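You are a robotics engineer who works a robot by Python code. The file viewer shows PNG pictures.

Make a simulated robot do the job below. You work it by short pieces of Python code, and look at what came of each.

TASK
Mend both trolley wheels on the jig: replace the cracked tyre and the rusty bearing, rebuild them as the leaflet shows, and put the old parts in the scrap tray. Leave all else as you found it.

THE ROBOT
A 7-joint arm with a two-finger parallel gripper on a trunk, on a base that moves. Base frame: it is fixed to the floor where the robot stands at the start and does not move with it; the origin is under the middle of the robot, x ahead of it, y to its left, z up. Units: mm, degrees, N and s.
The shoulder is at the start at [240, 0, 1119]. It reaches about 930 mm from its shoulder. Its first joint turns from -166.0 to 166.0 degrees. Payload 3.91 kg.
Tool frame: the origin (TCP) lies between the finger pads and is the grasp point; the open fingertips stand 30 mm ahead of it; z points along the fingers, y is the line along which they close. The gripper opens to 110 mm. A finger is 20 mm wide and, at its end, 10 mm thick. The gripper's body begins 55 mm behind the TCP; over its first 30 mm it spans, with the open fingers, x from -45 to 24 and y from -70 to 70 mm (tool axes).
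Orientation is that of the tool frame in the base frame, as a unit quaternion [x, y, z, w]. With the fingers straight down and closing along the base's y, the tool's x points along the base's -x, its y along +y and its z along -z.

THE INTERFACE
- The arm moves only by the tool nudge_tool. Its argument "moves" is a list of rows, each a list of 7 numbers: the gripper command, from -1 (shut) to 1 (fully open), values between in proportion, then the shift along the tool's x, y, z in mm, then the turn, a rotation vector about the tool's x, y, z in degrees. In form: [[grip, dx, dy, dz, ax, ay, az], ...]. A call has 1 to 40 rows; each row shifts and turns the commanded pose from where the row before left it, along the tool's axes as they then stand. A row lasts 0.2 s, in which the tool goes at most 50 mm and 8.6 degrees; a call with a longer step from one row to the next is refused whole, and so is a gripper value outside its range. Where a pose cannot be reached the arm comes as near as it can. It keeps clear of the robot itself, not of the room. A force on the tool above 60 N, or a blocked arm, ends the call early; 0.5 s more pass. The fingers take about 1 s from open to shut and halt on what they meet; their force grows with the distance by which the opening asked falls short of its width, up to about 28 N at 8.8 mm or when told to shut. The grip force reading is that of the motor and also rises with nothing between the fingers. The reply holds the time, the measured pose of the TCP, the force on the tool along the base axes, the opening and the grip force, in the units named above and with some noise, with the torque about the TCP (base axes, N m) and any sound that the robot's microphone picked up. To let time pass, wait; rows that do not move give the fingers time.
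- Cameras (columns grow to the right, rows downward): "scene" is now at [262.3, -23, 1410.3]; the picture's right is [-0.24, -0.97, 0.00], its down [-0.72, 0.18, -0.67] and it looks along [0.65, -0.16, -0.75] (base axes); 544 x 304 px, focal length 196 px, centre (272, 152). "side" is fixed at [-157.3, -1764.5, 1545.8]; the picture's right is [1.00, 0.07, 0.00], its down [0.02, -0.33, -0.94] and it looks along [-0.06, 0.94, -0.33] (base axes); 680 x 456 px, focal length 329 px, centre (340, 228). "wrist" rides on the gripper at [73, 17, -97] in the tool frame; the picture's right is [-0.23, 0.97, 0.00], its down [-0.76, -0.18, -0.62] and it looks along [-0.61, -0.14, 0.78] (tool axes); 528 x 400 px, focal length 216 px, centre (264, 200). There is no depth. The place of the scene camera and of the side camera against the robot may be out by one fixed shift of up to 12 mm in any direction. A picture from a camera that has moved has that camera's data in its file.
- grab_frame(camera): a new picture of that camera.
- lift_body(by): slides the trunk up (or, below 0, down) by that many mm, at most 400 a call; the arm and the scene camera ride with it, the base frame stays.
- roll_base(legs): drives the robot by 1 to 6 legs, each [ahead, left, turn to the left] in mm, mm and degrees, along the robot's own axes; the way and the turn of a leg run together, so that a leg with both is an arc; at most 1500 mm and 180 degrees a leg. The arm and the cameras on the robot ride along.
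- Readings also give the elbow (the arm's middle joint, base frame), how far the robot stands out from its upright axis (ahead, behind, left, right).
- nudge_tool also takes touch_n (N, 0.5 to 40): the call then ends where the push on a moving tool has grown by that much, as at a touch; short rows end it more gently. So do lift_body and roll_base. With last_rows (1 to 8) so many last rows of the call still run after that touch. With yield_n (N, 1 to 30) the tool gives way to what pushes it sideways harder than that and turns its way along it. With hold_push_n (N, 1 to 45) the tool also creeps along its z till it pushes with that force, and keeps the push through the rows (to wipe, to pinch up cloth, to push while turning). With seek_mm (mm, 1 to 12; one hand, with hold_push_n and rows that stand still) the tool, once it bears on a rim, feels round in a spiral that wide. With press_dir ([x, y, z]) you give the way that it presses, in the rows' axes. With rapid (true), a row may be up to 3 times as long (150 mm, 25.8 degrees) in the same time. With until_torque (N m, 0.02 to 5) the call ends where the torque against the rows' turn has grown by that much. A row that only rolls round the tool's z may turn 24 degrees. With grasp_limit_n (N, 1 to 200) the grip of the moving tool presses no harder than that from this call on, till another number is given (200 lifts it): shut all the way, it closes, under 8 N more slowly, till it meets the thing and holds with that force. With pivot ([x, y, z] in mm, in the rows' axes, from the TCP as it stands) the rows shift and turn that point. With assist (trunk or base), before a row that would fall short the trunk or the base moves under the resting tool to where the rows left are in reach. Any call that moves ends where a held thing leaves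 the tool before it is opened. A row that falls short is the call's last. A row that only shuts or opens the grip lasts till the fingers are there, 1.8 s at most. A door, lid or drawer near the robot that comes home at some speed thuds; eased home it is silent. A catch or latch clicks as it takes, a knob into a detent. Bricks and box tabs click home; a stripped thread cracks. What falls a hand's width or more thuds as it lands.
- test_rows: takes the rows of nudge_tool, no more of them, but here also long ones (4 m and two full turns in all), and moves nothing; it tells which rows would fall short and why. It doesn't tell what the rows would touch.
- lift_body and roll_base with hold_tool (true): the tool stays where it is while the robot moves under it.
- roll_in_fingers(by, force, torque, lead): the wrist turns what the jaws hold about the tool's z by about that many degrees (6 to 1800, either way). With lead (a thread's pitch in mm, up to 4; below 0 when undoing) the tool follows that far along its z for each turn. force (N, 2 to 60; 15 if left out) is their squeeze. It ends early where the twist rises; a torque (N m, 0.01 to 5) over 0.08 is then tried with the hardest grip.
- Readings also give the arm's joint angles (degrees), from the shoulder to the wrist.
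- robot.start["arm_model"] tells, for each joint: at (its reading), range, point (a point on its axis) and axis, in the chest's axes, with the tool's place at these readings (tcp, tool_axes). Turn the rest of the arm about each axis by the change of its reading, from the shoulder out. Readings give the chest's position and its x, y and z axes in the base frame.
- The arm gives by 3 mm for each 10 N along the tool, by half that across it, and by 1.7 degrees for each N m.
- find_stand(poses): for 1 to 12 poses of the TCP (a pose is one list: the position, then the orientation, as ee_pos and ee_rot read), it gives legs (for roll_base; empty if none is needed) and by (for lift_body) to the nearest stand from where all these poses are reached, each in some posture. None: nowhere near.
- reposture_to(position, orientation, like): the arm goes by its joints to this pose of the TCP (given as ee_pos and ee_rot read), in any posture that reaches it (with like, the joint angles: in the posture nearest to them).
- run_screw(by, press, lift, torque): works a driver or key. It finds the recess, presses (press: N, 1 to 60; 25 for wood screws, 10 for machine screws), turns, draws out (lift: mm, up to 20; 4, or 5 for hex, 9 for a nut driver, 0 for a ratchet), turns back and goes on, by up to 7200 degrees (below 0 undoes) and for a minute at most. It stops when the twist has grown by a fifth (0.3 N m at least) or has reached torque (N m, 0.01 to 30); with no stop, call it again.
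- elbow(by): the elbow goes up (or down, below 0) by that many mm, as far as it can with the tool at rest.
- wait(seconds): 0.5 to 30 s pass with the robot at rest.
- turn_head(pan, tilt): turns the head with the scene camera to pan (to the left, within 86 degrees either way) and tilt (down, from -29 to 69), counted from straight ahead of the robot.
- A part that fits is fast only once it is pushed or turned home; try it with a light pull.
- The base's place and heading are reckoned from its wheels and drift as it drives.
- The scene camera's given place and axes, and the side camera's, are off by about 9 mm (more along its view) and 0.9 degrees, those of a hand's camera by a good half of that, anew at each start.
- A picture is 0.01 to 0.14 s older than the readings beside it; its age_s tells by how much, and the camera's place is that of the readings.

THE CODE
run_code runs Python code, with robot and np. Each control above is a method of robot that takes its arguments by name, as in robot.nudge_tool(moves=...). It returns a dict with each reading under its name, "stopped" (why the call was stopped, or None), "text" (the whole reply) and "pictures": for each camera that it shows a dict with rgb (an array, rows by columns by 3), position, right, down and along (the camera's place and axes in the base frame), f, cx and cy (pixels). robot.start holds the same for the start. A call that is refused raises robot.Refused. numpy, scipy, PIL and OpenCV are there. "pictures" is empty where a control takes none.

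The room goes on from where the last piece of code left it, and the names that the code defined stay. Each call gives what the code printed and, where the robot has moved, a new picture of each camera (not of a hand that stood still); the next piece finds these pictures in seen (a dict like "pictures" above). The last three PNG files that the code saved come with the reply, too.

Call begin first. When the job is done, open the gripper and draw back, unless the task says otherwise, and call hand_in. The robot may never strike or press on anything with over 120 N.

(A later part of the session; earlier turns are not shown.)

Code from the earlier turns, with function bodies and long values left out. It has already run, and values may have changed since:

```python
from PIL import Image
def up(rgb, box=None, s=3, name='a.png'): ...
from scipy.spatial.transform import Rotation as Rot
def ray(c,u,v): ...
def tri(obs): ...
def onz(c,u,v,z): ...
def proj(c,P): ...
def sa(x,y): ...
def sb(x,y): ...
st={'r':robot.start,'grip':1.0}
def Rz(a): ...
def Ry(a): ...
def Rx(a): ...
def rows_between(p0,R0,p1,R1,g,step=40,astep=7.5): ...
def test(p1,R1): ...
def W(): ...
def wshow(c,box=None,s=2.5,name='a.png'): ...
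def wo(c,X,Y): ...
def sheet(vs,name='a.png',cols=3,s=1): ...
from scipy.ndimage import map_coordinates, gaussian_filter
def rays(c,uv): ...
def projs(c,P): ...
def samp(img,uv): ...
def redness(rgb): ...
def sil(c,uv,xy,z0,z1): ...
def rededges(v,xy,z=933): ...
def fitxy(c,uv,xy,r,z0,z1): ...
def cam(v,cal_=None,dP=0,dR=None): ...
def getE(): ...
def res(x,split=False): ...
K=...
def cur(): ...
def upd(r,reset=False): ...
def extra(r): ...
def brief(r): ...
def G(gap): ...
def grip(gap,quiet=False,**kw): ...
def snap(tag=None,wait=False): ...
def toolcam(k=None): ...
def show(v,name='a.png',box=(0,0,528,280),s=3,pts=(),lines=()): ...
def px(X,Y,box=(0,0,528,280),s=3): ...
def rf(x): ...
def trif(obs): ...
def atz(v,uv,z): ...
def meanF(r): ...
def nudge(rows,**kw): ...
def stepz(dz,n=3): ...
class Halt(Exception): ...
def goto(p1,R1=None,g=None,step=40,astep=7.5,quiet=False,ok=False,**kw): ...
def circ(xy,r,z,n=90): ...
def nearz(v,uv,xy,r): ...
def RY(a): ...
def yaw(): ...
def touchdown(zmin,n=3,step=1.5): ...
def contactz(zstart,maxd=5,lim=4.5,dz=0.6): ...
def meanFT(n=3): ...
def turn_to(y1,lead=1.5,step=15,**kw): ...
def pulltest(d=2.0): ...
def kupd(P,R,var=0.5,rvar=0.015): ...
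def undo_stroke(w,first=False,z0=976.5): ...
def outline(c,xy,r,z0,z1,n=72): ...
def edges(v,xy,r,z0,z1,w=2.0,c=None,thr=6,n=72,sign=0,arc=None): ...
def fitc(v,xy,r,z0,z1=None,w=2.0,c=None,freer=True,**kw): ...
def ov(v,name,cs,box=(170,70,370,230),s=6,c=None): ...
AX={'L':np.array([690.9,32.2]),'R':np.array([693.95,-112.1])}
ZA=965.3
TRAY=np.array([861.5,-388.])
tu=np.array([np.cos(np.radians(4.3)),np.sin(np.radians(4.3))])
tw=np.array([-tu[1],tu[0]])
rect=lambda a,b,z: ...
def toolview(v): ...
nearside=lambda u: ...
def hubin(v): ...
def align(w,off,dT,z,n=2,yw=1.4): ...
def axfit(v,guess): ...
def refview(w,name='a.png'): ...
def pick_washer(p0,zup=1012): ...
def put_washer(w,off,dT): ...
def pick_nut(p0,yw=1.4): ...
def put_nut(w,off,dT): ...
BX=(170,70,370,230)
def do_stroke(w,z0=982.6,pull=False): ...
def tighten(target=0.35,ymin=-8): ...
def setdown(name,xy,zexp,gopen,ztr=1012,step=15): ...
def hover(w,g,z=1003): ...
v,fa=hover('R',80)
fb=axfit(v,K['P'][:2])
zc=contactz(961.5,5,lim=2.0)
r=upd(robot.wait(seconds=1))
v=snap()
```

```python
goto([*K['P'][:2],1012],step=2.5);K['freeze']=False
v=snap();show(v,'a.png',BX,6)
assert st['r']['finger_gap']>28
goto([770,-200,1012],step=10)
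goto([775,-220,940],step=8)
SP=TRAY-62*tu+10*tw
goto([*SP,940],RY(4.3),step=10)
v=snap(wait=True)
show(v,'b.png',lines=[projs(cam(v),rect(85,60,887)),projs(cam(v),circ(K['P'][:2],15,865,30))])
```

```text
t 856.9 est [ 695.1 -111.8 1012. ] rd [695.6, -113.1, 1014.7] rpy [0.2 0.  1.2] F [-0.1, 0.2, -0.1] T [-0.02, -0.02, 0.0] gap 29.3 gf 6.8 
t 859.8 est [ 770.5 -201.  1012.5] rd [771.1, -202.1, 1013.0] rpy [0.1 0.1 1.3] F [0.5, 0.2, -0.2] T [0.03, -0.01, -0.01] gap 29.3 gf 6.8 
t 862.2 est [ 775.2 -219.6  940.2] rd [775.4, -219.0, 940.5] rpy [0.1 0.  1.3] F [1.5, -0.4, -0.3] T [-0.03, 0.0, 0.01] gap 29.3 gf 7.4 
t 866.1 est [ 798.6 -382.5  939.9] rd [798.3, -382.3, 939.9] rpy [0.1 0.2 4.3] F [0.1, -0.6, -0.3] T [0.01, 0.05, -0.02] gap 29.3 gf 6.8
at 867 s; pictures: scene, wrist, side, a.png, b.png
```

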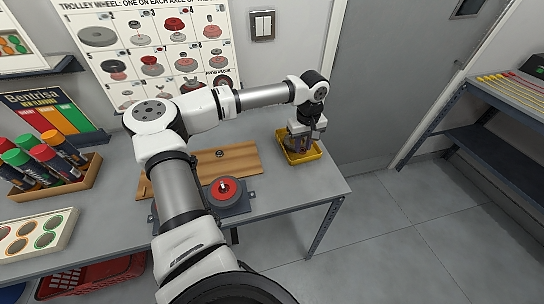

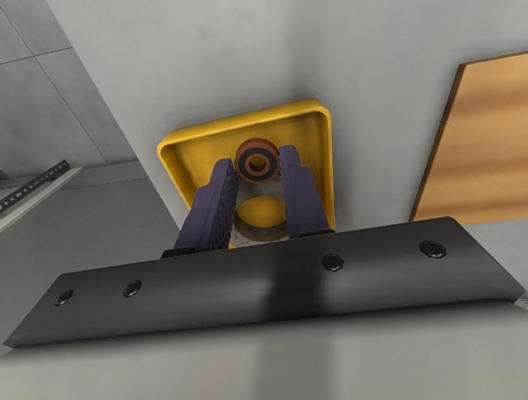

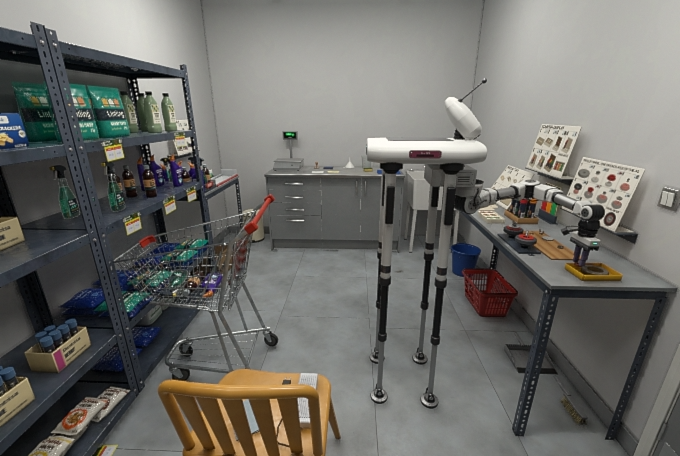

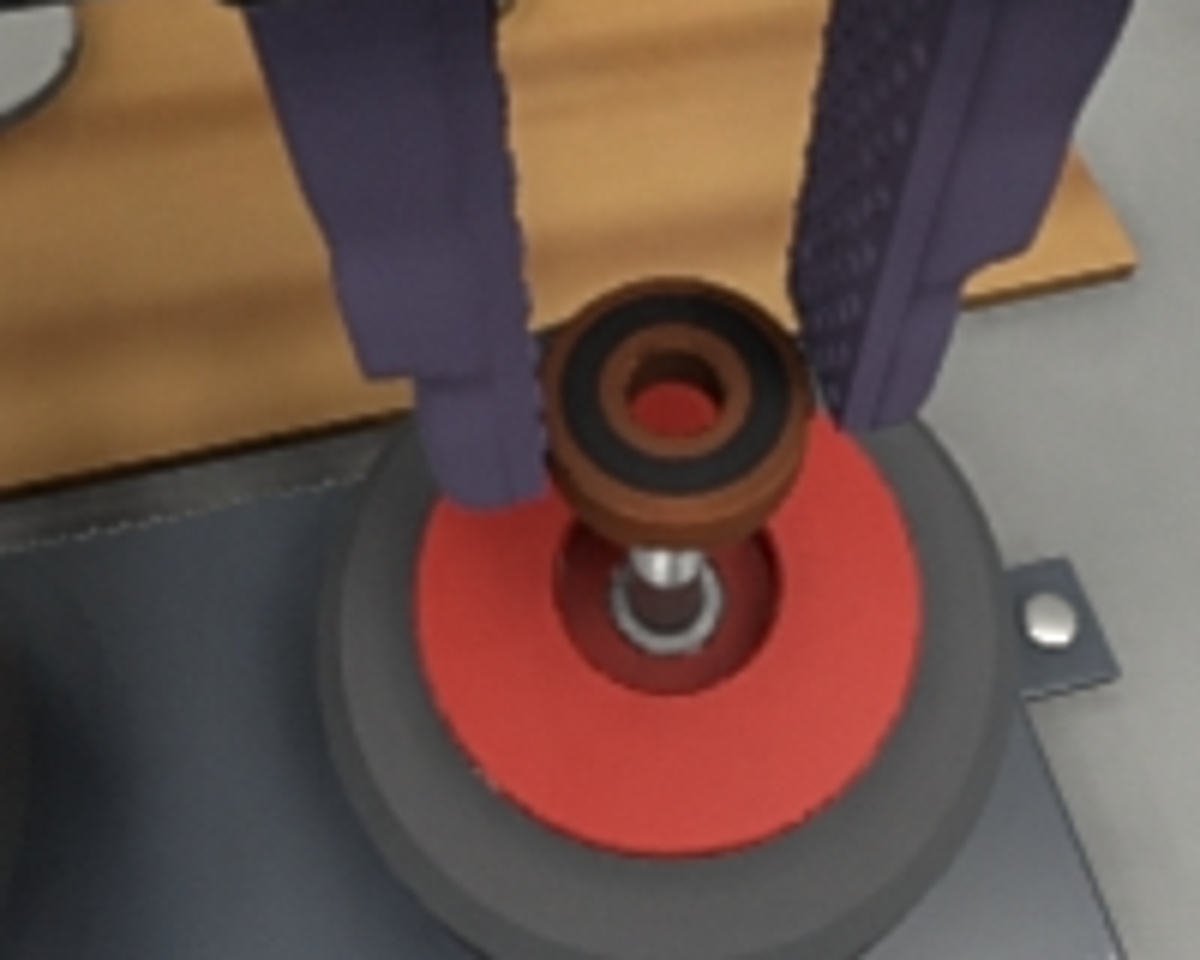

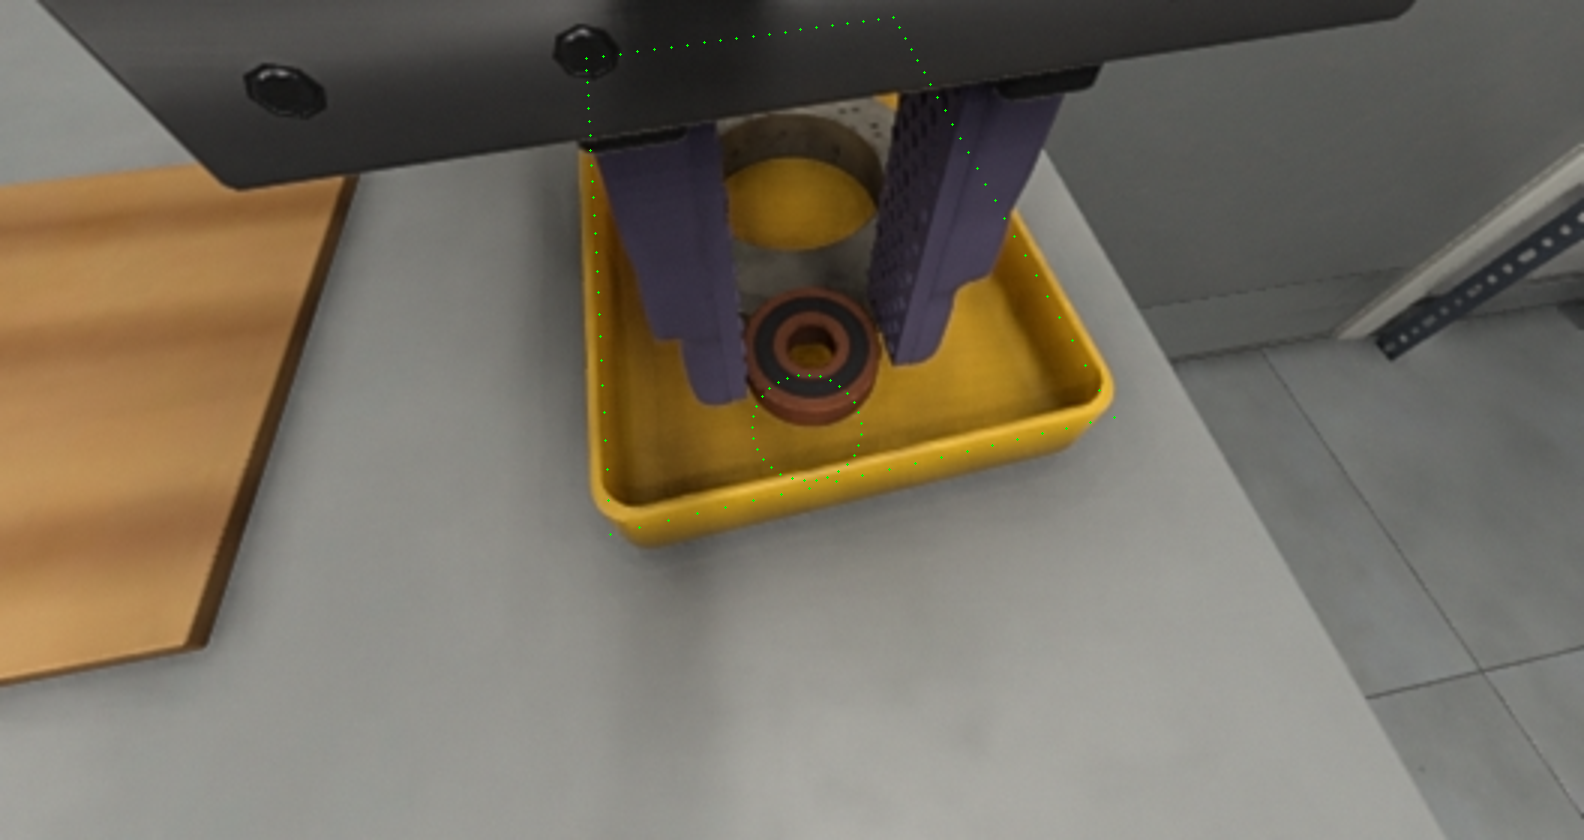

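```python
SP=TRAY-59*tu+14*tw
goto([*SP,930],step=5,quiet=True)
r=touchdown(898,2,1.5);print(K['P'].round(1),st['r']['finger_gap'])
grip(38)
goto(K['P']+[0,0,45],step=6,quiet=True)
goto([*K['P'][:2],985],quiet=True);grip(70,quiet=True,grasp_limit_n=200)
goto([840,-388,985],quiet=True)
v=snap();show(v,'a.png',(120,20,420,240),4.5)
BN=np.array([883.7,-100.1])
goto([*BN,990],RY(1.4),g=G(42),quiet=True);goto([*BN,928],step=20,quiet=True)
v=snap(wait=True);K['freeze']=True
f=fitc(v,BN,12.4,877,w=2.0,n=48);f2=fitc(v,f[:2],8.3,877,w=1.0,n=48);print(f,f2)
ov(v,'b.png',[(f[:2],12.4,877),(f[:2],15,877),(f[:2],15,868)])
```

```text
t 872.5 est [ 801.4 -378.6  900.9] rd [801.1, -378.8, 900.9] rpy [0.2 0.2 4.4] F [0.4, 0.6, -0.3] T [-0.01, -0.01, 0.0] gap 29.3 gf 6.4 stopped in row 22: the force on the tool changed by as much as was asked; the commanded pose now lies on the row's line, as far along as the tool got
[ 801.4 -378.6  900.9] 29.3
t 873.5 est [ 801.4 -378.6  900.9] rd [801.1, -378.8, 900.9] rpy [0.2 0.2 4.4] F [-0.1, -0.1, 0.2] T [-0.02, -0.03, -0.01] gap 38.0 gf 0.1 mean force: [-0.4, -0.13, -0.03]
[ 883.02 -101.05   12.44    0.04   48.  ] [ 883.02 -101.03    8.26    0.04   48.  ]
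at 882 s; pictures: scene, wrist, side, a.png, b.png
```

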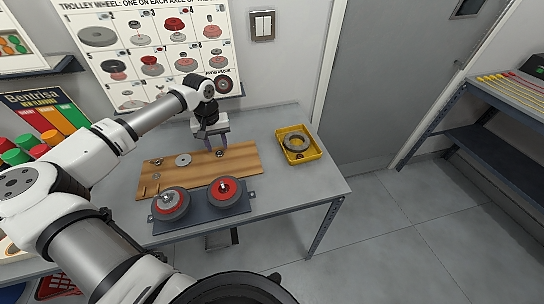

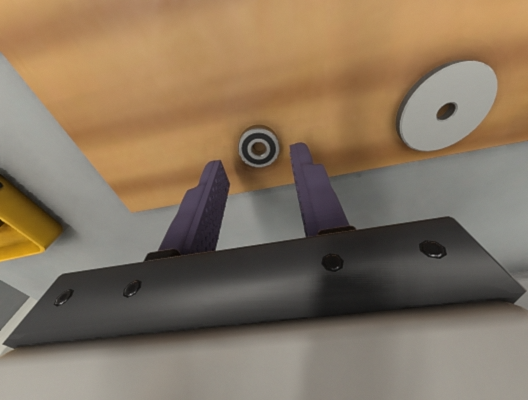

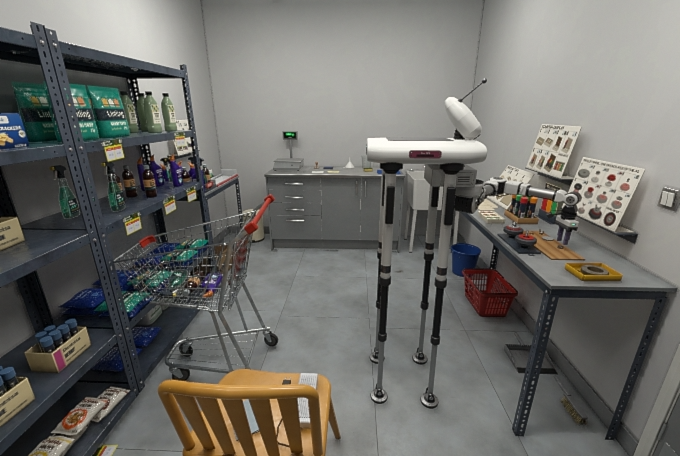

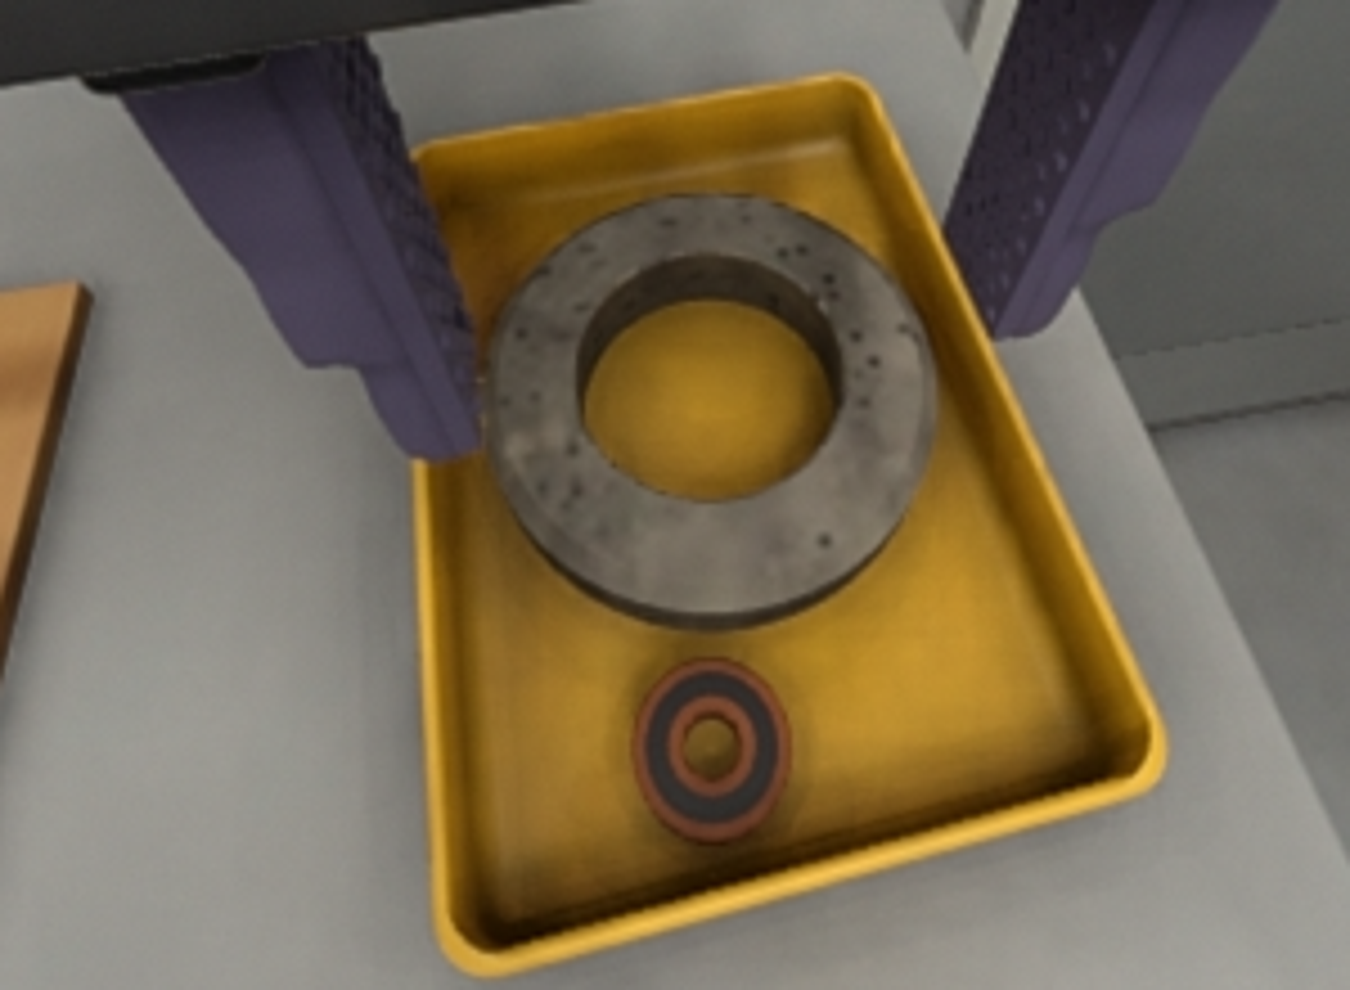

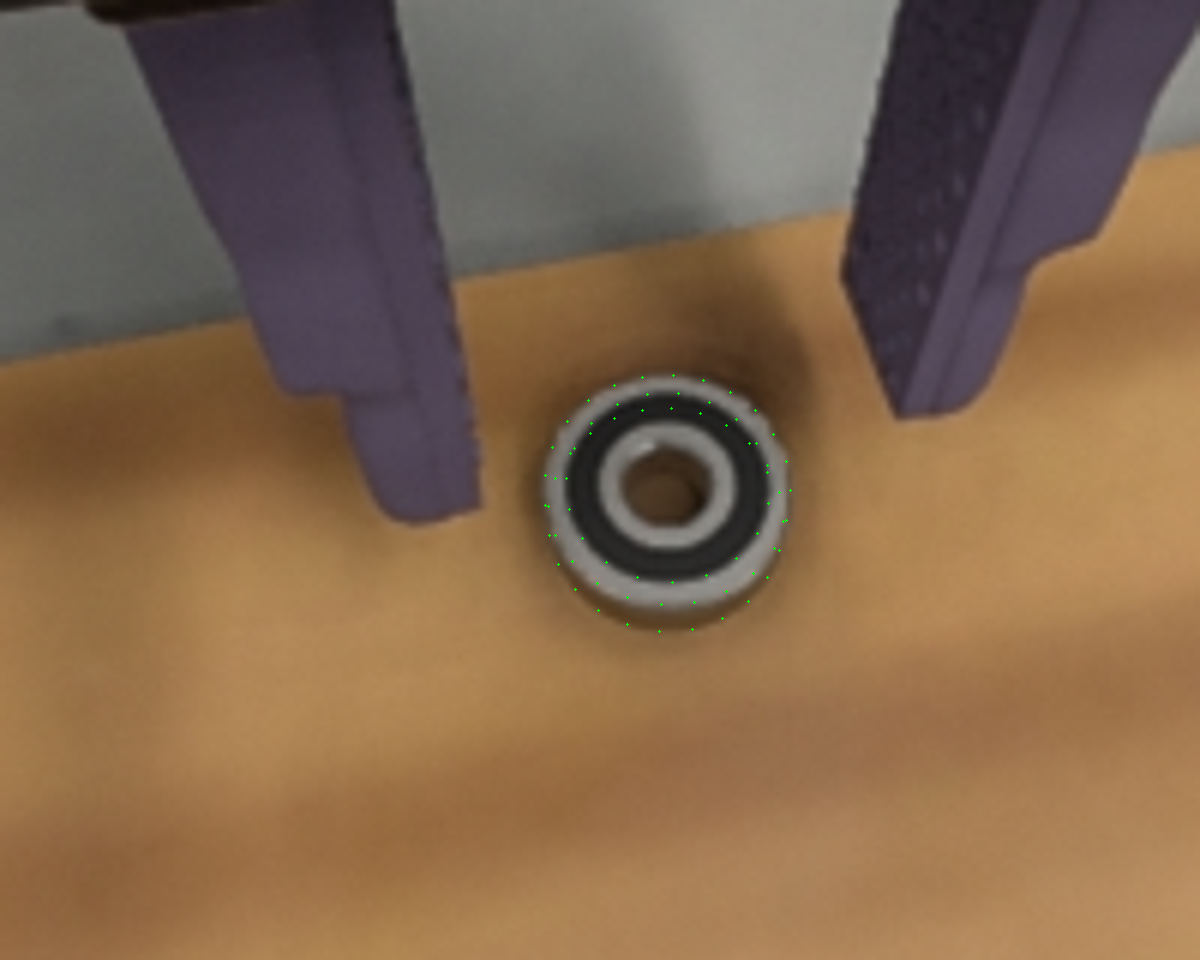

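```python
goto([*f[:2],903.5],step=5,quiet=True)
grip(0,grasp_limit_n=15)
print(stepz(4),st['r']['finger_gap'])
K['freeze']=False
goto([*BN,930],step=8,quiet=True);v=snap(wait=True)
c=toolview(v);b1=fitc(v,[0,0],12.4,-26.5,c=c,w=1.8,n=48);b2=fitc(v,b1[:2],8.3,-26.5,c=c,w=1.0,n=48);print('in hand',b1,b2)
goto([*BN,1015],step=15,quiet=True);goto([*AX['R'],1032],RY(1.4),step=15,quiet=True)
v=snap(wait=True);ft=fitc(v,AX['R'],50.3,908,923,w=2.5,freer=False,arc=nearside);fp=fitc(v,AX['R'],15.7,930.4,w=1.5,n=48);fa=axfit(v,ft[:2]);print('tyre',ft,'pocket',fp,'axle',fa,K['P'])
ov(v,'a.png',[(fa[:2],4.1,ZA),(fp[:2],15.7,930.4),(ft[:2],50.3,923)],(170,50,370,210))
```

```text
t 884.3 est [ 883.  -101.   903.5] rd [884.4, -100.9, 902.8] rpy [-0.1 -0.   1.5] F [0.2, 0.1, -0.3] T [0.03, -0.01, -0.01] gap 28.7 gf 13.0 mean force: [-0.05, 0.05, 0.01]
[-0.01 -0.07  0.1 ] 28.7
in hand [-0.56 -0.31 12.52  0.04 48.  ] [-0.49 -0.31  8.27  0.05 48.  ]
tyre [ 693.75 -112.84   50.3     0.11   34.  ] pocket [ 693.76 -112.84   16.03    0.1    43.  ] axle [ 694.52 -113.22    4.1     0.2    20.  ] [ 693.3115466  -111.16511914 1032.00410026]
at 892 s; pictures: scene, wrist, side, a.png
```

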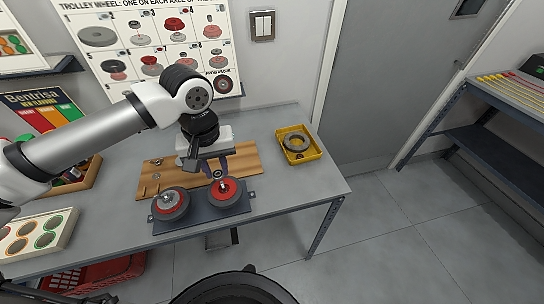

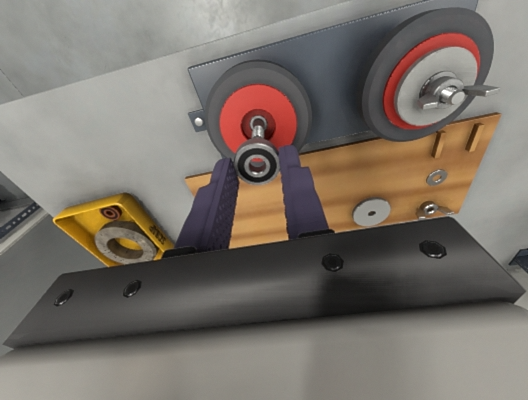

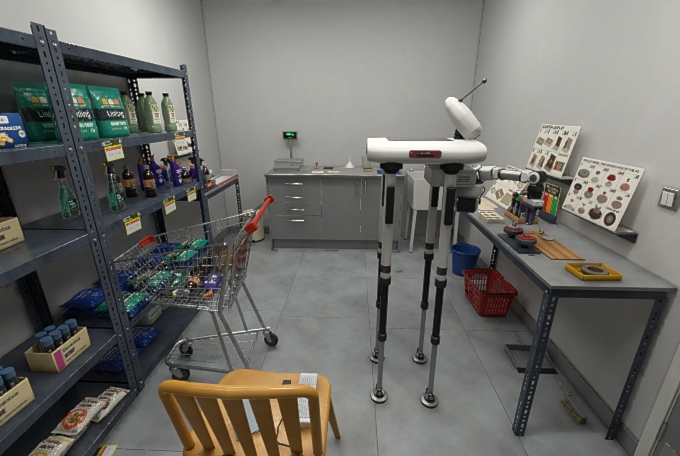

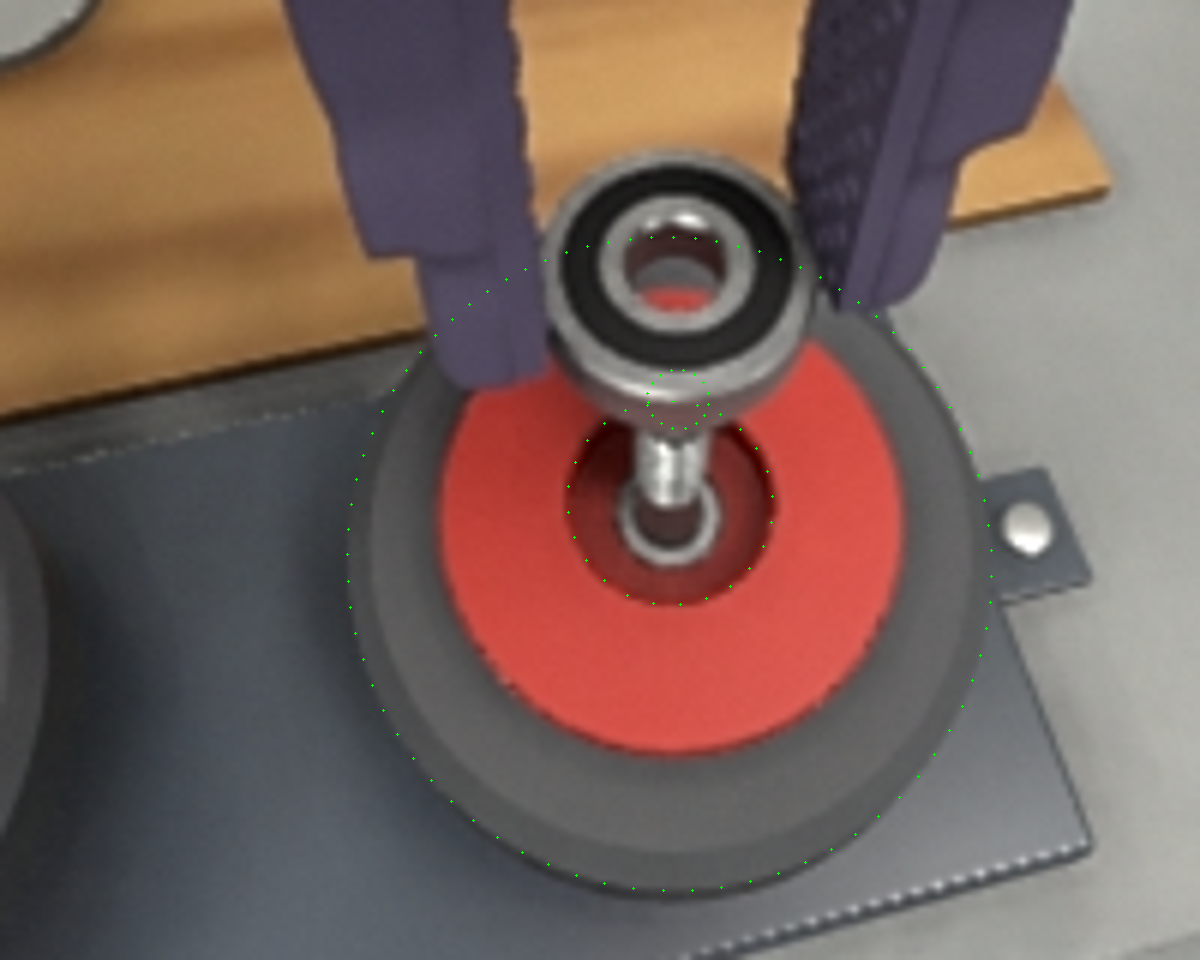

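```python
goto([*AX['R'],1006],quiet=True)
v=align('R',np.array([-0.5,-0.3]),np.array([-0.2,0.]),1006,n=3)
ims=[]
for z in (999,995,991):
    r=touchdown(z,2.5,1.0);v=snap();ims.append(show(v,None,(225,130,295,200),6));print(K['P'].round(1),r['contact_force'],r['finger_gap'],r['stopped'])
    if r['stopped']:break
else:
    r=touchdown(957,2.5,1.2);print(K['P'].round(1),meanFT(),st['r']['finger_gap'])
Image.fromarray(np.hstack(ims)).save('b.png')
v=snap();show(v,'a.png',BX,6)
```

```text
tyre [ 694.08 -112.95   50.3     0.08   34.  ] shift [ 0.41 -0.29]
 tyre [ 694.29 -113.39   50.3     0.08   33.  ] shift [ 0.21 -0.44]
 tyre [ 693.51 -113.34   50.3     0.09   32.  ] shift [-0.78  0.05]
[ 694.2 -113.   999. ] [0.4, 0.1, 0.7] 28.7 None
[ 694.2 -113.   995. ] [0.5, -0.1, -0.3] 28.7 None
[ 694.2 -113.   991. ] [0.9, -0.2, 0.1] 28.6 None
t 899.9 est [ 694.2 -113.   992. ] rd [694.1, -111.9, 992.0] rpy [0.  0.  1.4] F [1.2, -1.1, 0.0] T [-0.01, 0.02, -0.01] gap 28.6 gf 13.4 stopped in row 2: the force on the tool changed by as much as was asked; the commanded pose now lies on the row's line, as far along as the tool got
[ 694.2 -113.   992. ] (array([ 0.17, -0.62, -0.66]), array([-0.01,  0.  , -0.01])) 28.6
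at 901 s; pictures: scene, wrist, side, b.png, a.png
```

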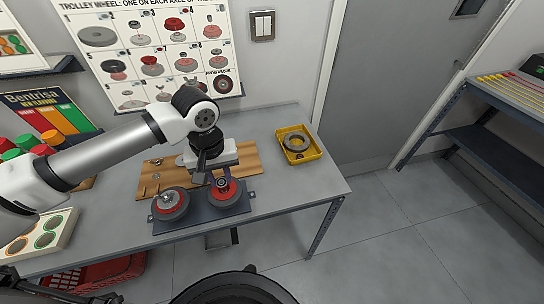

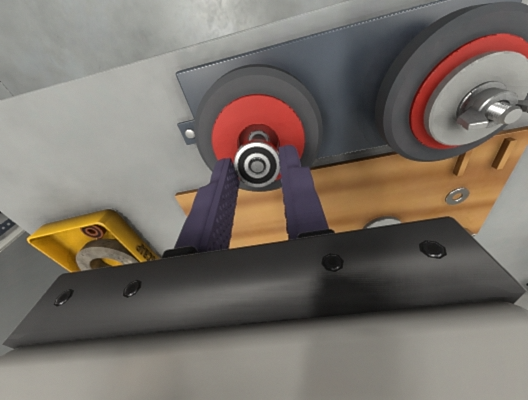

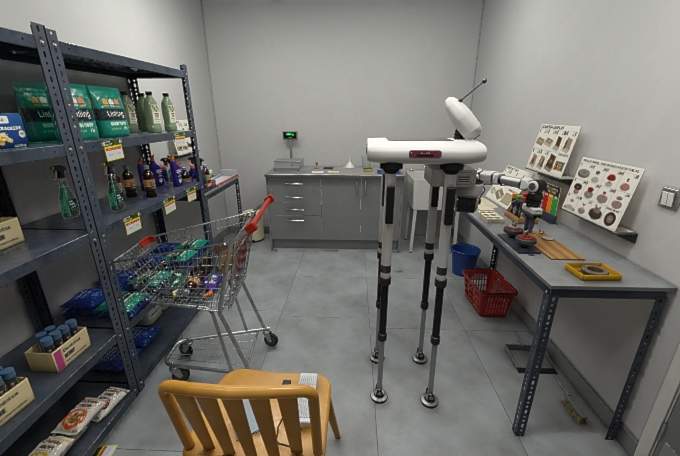

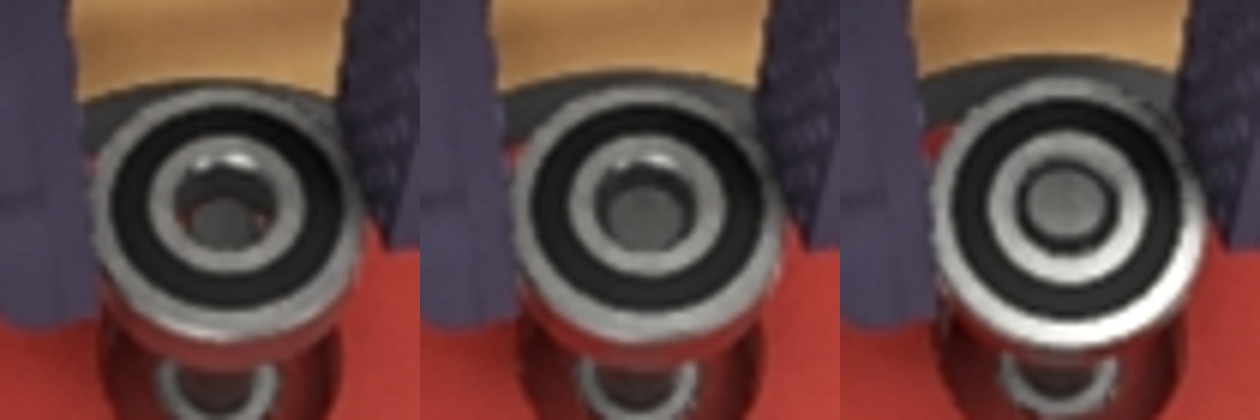

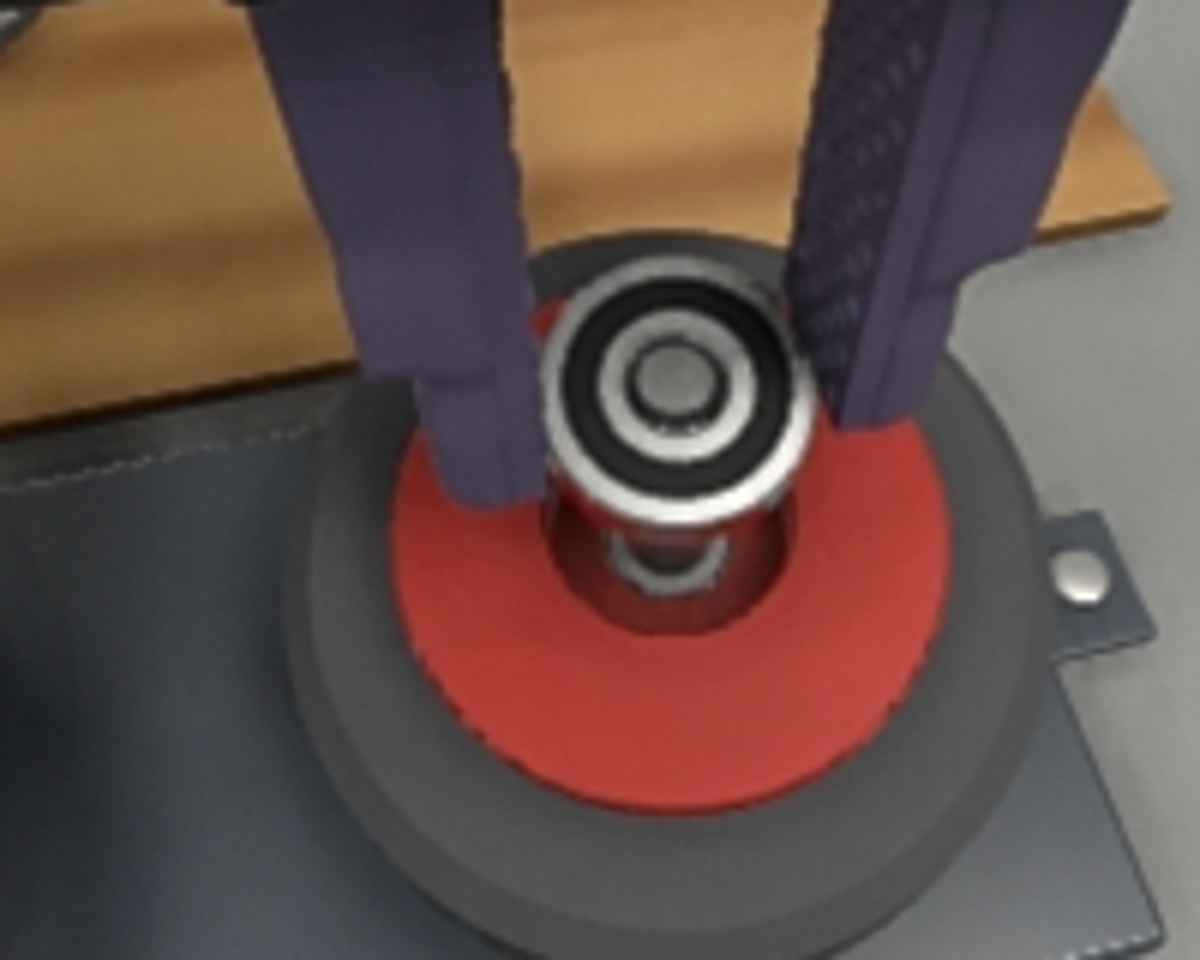

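```python
def tiltfit(v):
    c=toolview(v);out=[]
    a=np.linspace(0,2*np.pi,48,endpoint=False)
    img=gaussian_filter(np.asarray(v['rgb']).astype(float).mean(2),.5)
    def pts(x,r):
        R=Rot.from_euler('xy',x[3:5],degrees=True);return R.apply(np.c_[r*np.cos(a),r*np.sin(a),0*a])+x[:3]
    def cost(x):
        s=lambda r:np.log(samp(img,projs(c,pts(x,r)))+20)
        return -(s(13.1)-s(11.7)).mean()-(s(7.6)-s(9.0)).mean()+0.05*(x[2]+26.5)**2
    from scipy.optimize import minimize
    best=min((minimize(cost,[-.5,-.3,-26.5,0,t],method='Powell') for t in (0,-10)),key=lambda s:s.fun)
    return best.x.round(1)
print(tiltfit(v))
ims=[show(v,None,(225,130,295,200),6)]
for d in ([0.6,-0.2,1.5],[0,0,2.0]):
    goto(K['P']+d,quiet=True);print(meanFT());v=snap();print(tiltfit(v),st['r']['finger_gap']);ims.append(show(v,None,(225,130,295,200),6))
Image.fromarray(np.hstack(ims)).save('b.png')
```

```text
[ -0.7  -0.2 -26.5  -1.1 -12.5]
(array([-0.42,  0.19, -0.18]), array([ 0.  ,  0.01, -0.03]))
[ -0.7  -0.2 -26.5  -1.2 -12.5] 28.6
(array([ 0.06,  0.04, -0.12]), array([0.  , 0.01, 0.01]))
[ -0.8  -0.2 -26.4  -1.3 -12.2] 28.6
at 903 s; pictures: scene, wrist, side, b.png
```

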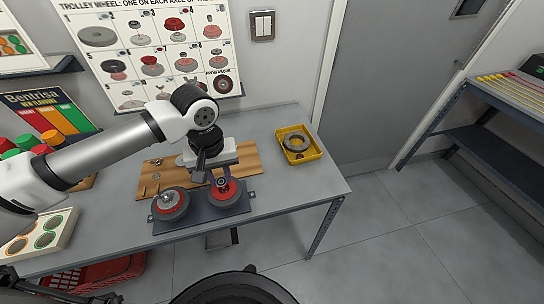

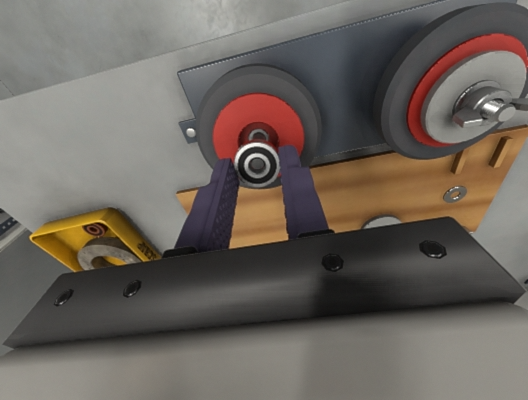

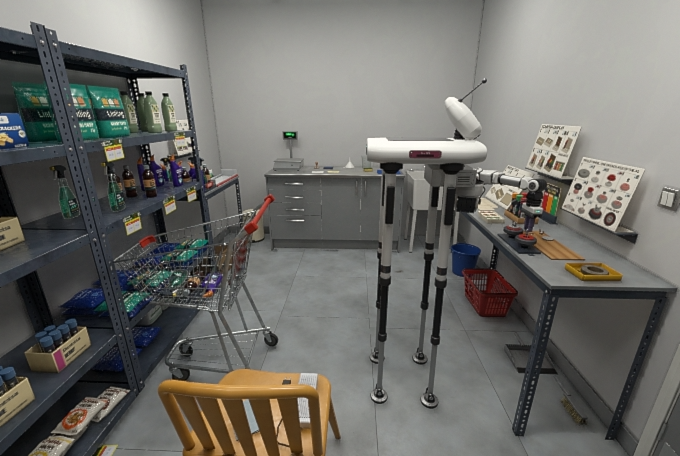

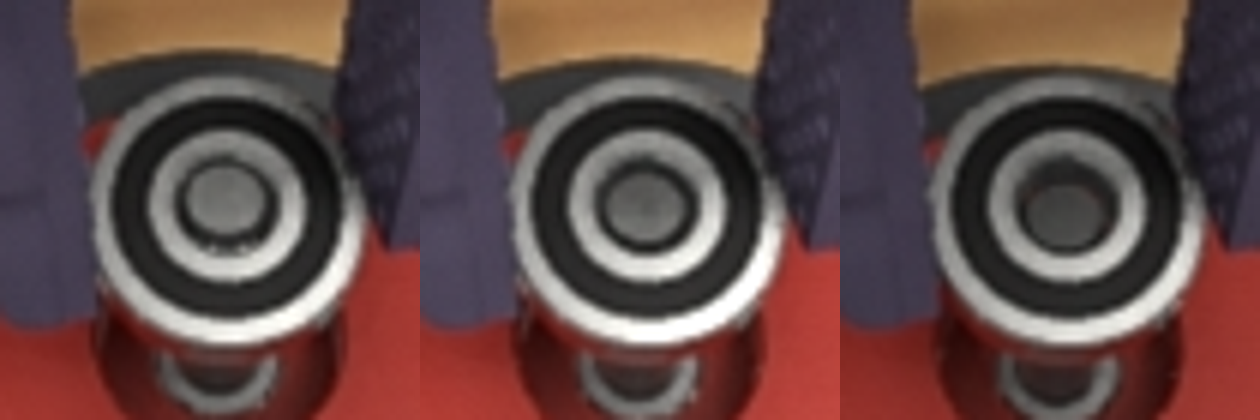

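```python
goto([*K['P'][:2],1015],step=3,quiet=True);K['freeze']=False
goto([*BN,1012],step=12,quiet=True);goto([*BN,914],step=12,quiet=True)
r=touchdown(903,2,1.0);print(K['P'].round(1));v=snap();print(tiltfit(v))
grip(42,grasp_limit_n=200)
goto([*K['P'][:2],916],step=5,quiet=True)
v=snap(wait=True);K['freeze']=True
f=fitc(v,K['P'][:2]+[0.5,0],12.4,877,w=2.0,n=48);f2=fitc(v,f[:2],8.3,877,w=1.0,n=48);print(f,f2)
ov(v,'a.png',[(f[:2],12.4,877),(f[:2],15,877),(f[:2],15,868)])
assert f[3]<0.1 and abs(f[2]-12.45)<0.3
goto([*f[:2],900.5],step=4,quiet=True)
grip(0)
print(stepz(4),st['r']['finger_gap'])
K['freeze']=False
goto([*BN,930],step=8,quiet=True);v=snap(wait=True)
c=toolview(v);b1=fitc(v,[0,0],12.4,-23.5,c=c,w=1.8,n=48);b2=fitc(v,b1[:2],8.3,-23.5,c=c,w=1.0,n=48);print('in hand',b1,b2)
ov(v,'b.png',[(b1[:2],12.4,-23.5),(b1[:2],15,-32.5)],c=c)
```

```text
t 913.7 est [883.3 -99.8 902.9] rd [884.5, -99.0, 902.9] rpy [ 0.3 -0.2  1.5] F [0.2, 0.1, 0.9] T [0.01, -0.01, -0.01] gap 28.5 gf 12.8 stopped in row 12: the force on the tool changed by as much as was asked; the commanded pose now lies on the row's line, as far along as the tool got
[883.3 -99.8 902.9]
[ -0.1  -0.2 -26.5   0.   -0.3]
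t 914.7 est [883.4 -99.5 902.9] rd [884.5, -99.1, 902.9] rpy [ 0.3 -0.2  1.5] F [-0.3, -0.1, 0.7] T [0.01, 0.0, -0.01] gap 42.9 gf 0.1 mean force: [0.06, -0.1, 0.36]
[882.88 -99.82  12.43   0.04  48.  ] [882.9  -99.81   8.23   0.04  48.  ]
t 918.5 est [882.9 -99.8 900.5] rd [883.9, -99.5, 901.0] rpy [ 0.4 -0.2  1.5] F [-0.6, 0.7, -0.5] T [0.05, 0.03, 0.01] gap 28.4 gf 28.1 mean force: [0.03, -0.14, 0.23]
[ 0.26 -0.12 -0.47] 28.4
in hand [-0.37 -0.13 12.44  0.03 48.  ] [-0.28 -0.15  8.24  0.05 48.  ]
at 921 s; pictures: scene, wrist, side, a.png, b.png
```

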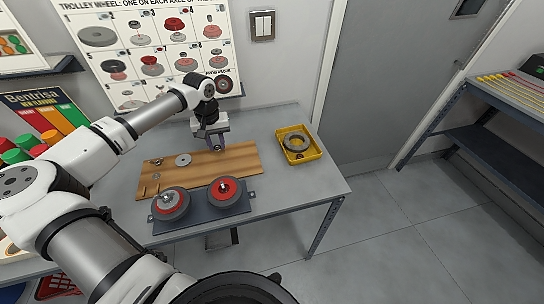

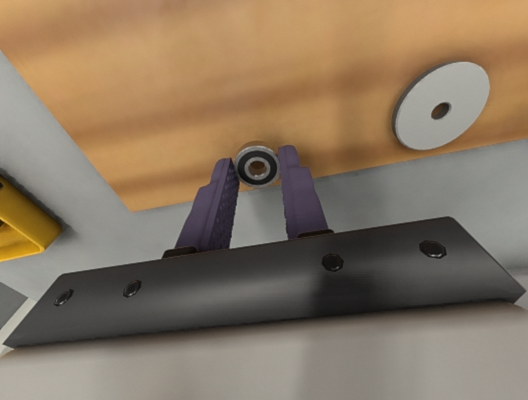

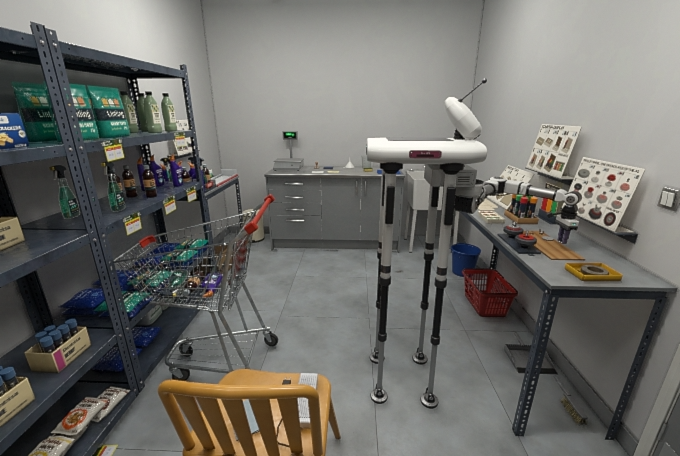

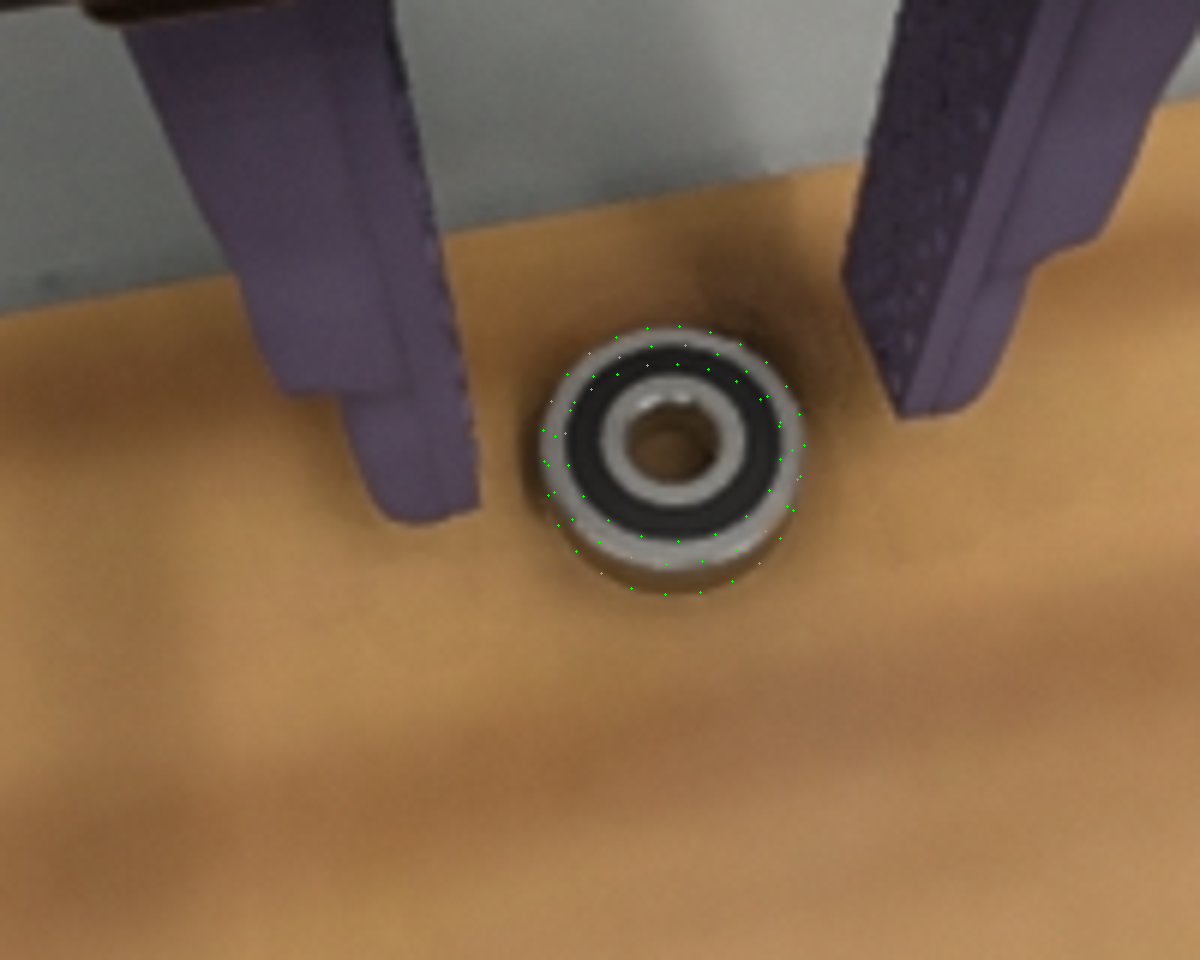

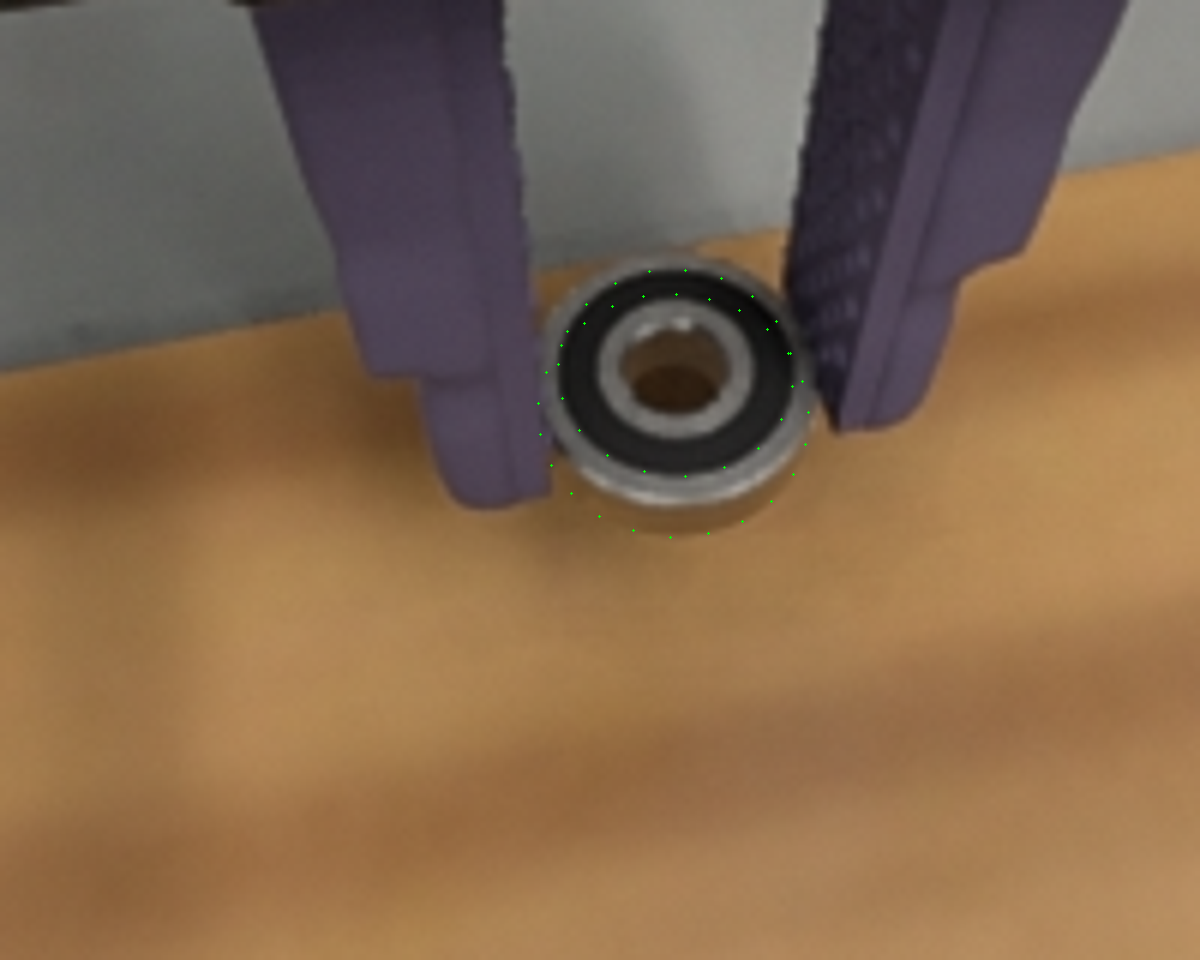

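```python
_snap=snap
def snap(tag=None,wait=False):
    c=_snap(tag,wait);c['Rt']=K['R'];return c
goto([*BN,1015],step=15,quiet=True);goto([*AX['R'],1015],RY(1.4),step=15,quiet=True);goto([*AX['R'],1002],RY(1.4),quiet=True)
v=align('R',np.array([-0.35,-0.15]),np.array([-0.3,0.]),1002,n=3)
ims=[]
for z in (996,993,990.5,988):
    r=touchdown(z,2,1.0);F,_=meanFT();v=snap();c=toolview(v)
    ims.append(show(v,None,(235,140,285,190),8));print(K['P'].round(1),F,r['finger_gap'],r['stopped'],fitc(v,[0,0],12.4,-23.5,c=c,w=1.8,n=48))
    if r['stopped'] or np.linalg.norm(F[:2])>1:break
Image.fromarray(np.hstack(ims)).save('b.png')
```

```text
tyre [ 694.96 -112.68   50.3     0.09   32.  ] shift [ 2.09 -0.88]
 tyre [ 694.48 -112.92   50.3     0.11   34.  ] shift [-0.48 -0.24]
 tyre [ 694.01 -113.23   50.3     0.14   34.  ] shift [-0.47 -0.31]
[ 694.7 -113.1  996. ] [0.7  0.4  0.19] 28.4 None [-0.37 -0.13 12.41  0.03 48.  ]
t 932.5 est [ 694.7 -113.1  993.8] rd [694.7, -113.6, 993.8] rpy [0.  0.  1.4] F [-0.5, -0.1, 0.4] T [0.03, -0.02, -0.02] gap 28.4 gf 28.2 stopped in row 3: the force on the tool changed by as much as was asked; the commanded pose now lies on the row's line, as far along as the tool got
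[ 694.7 -113.1  993.8] [-0.06  0.12 -0.43] 28.4 stopped in row 3: the force on the tool changed by as much as was asked; the commanded pose now lies on the row's line, as far along as the tool got [-0.37 -0.13 12.41  0.04 48.  ]
at 933 s; pictures: scene, wrist, side, b.png
```

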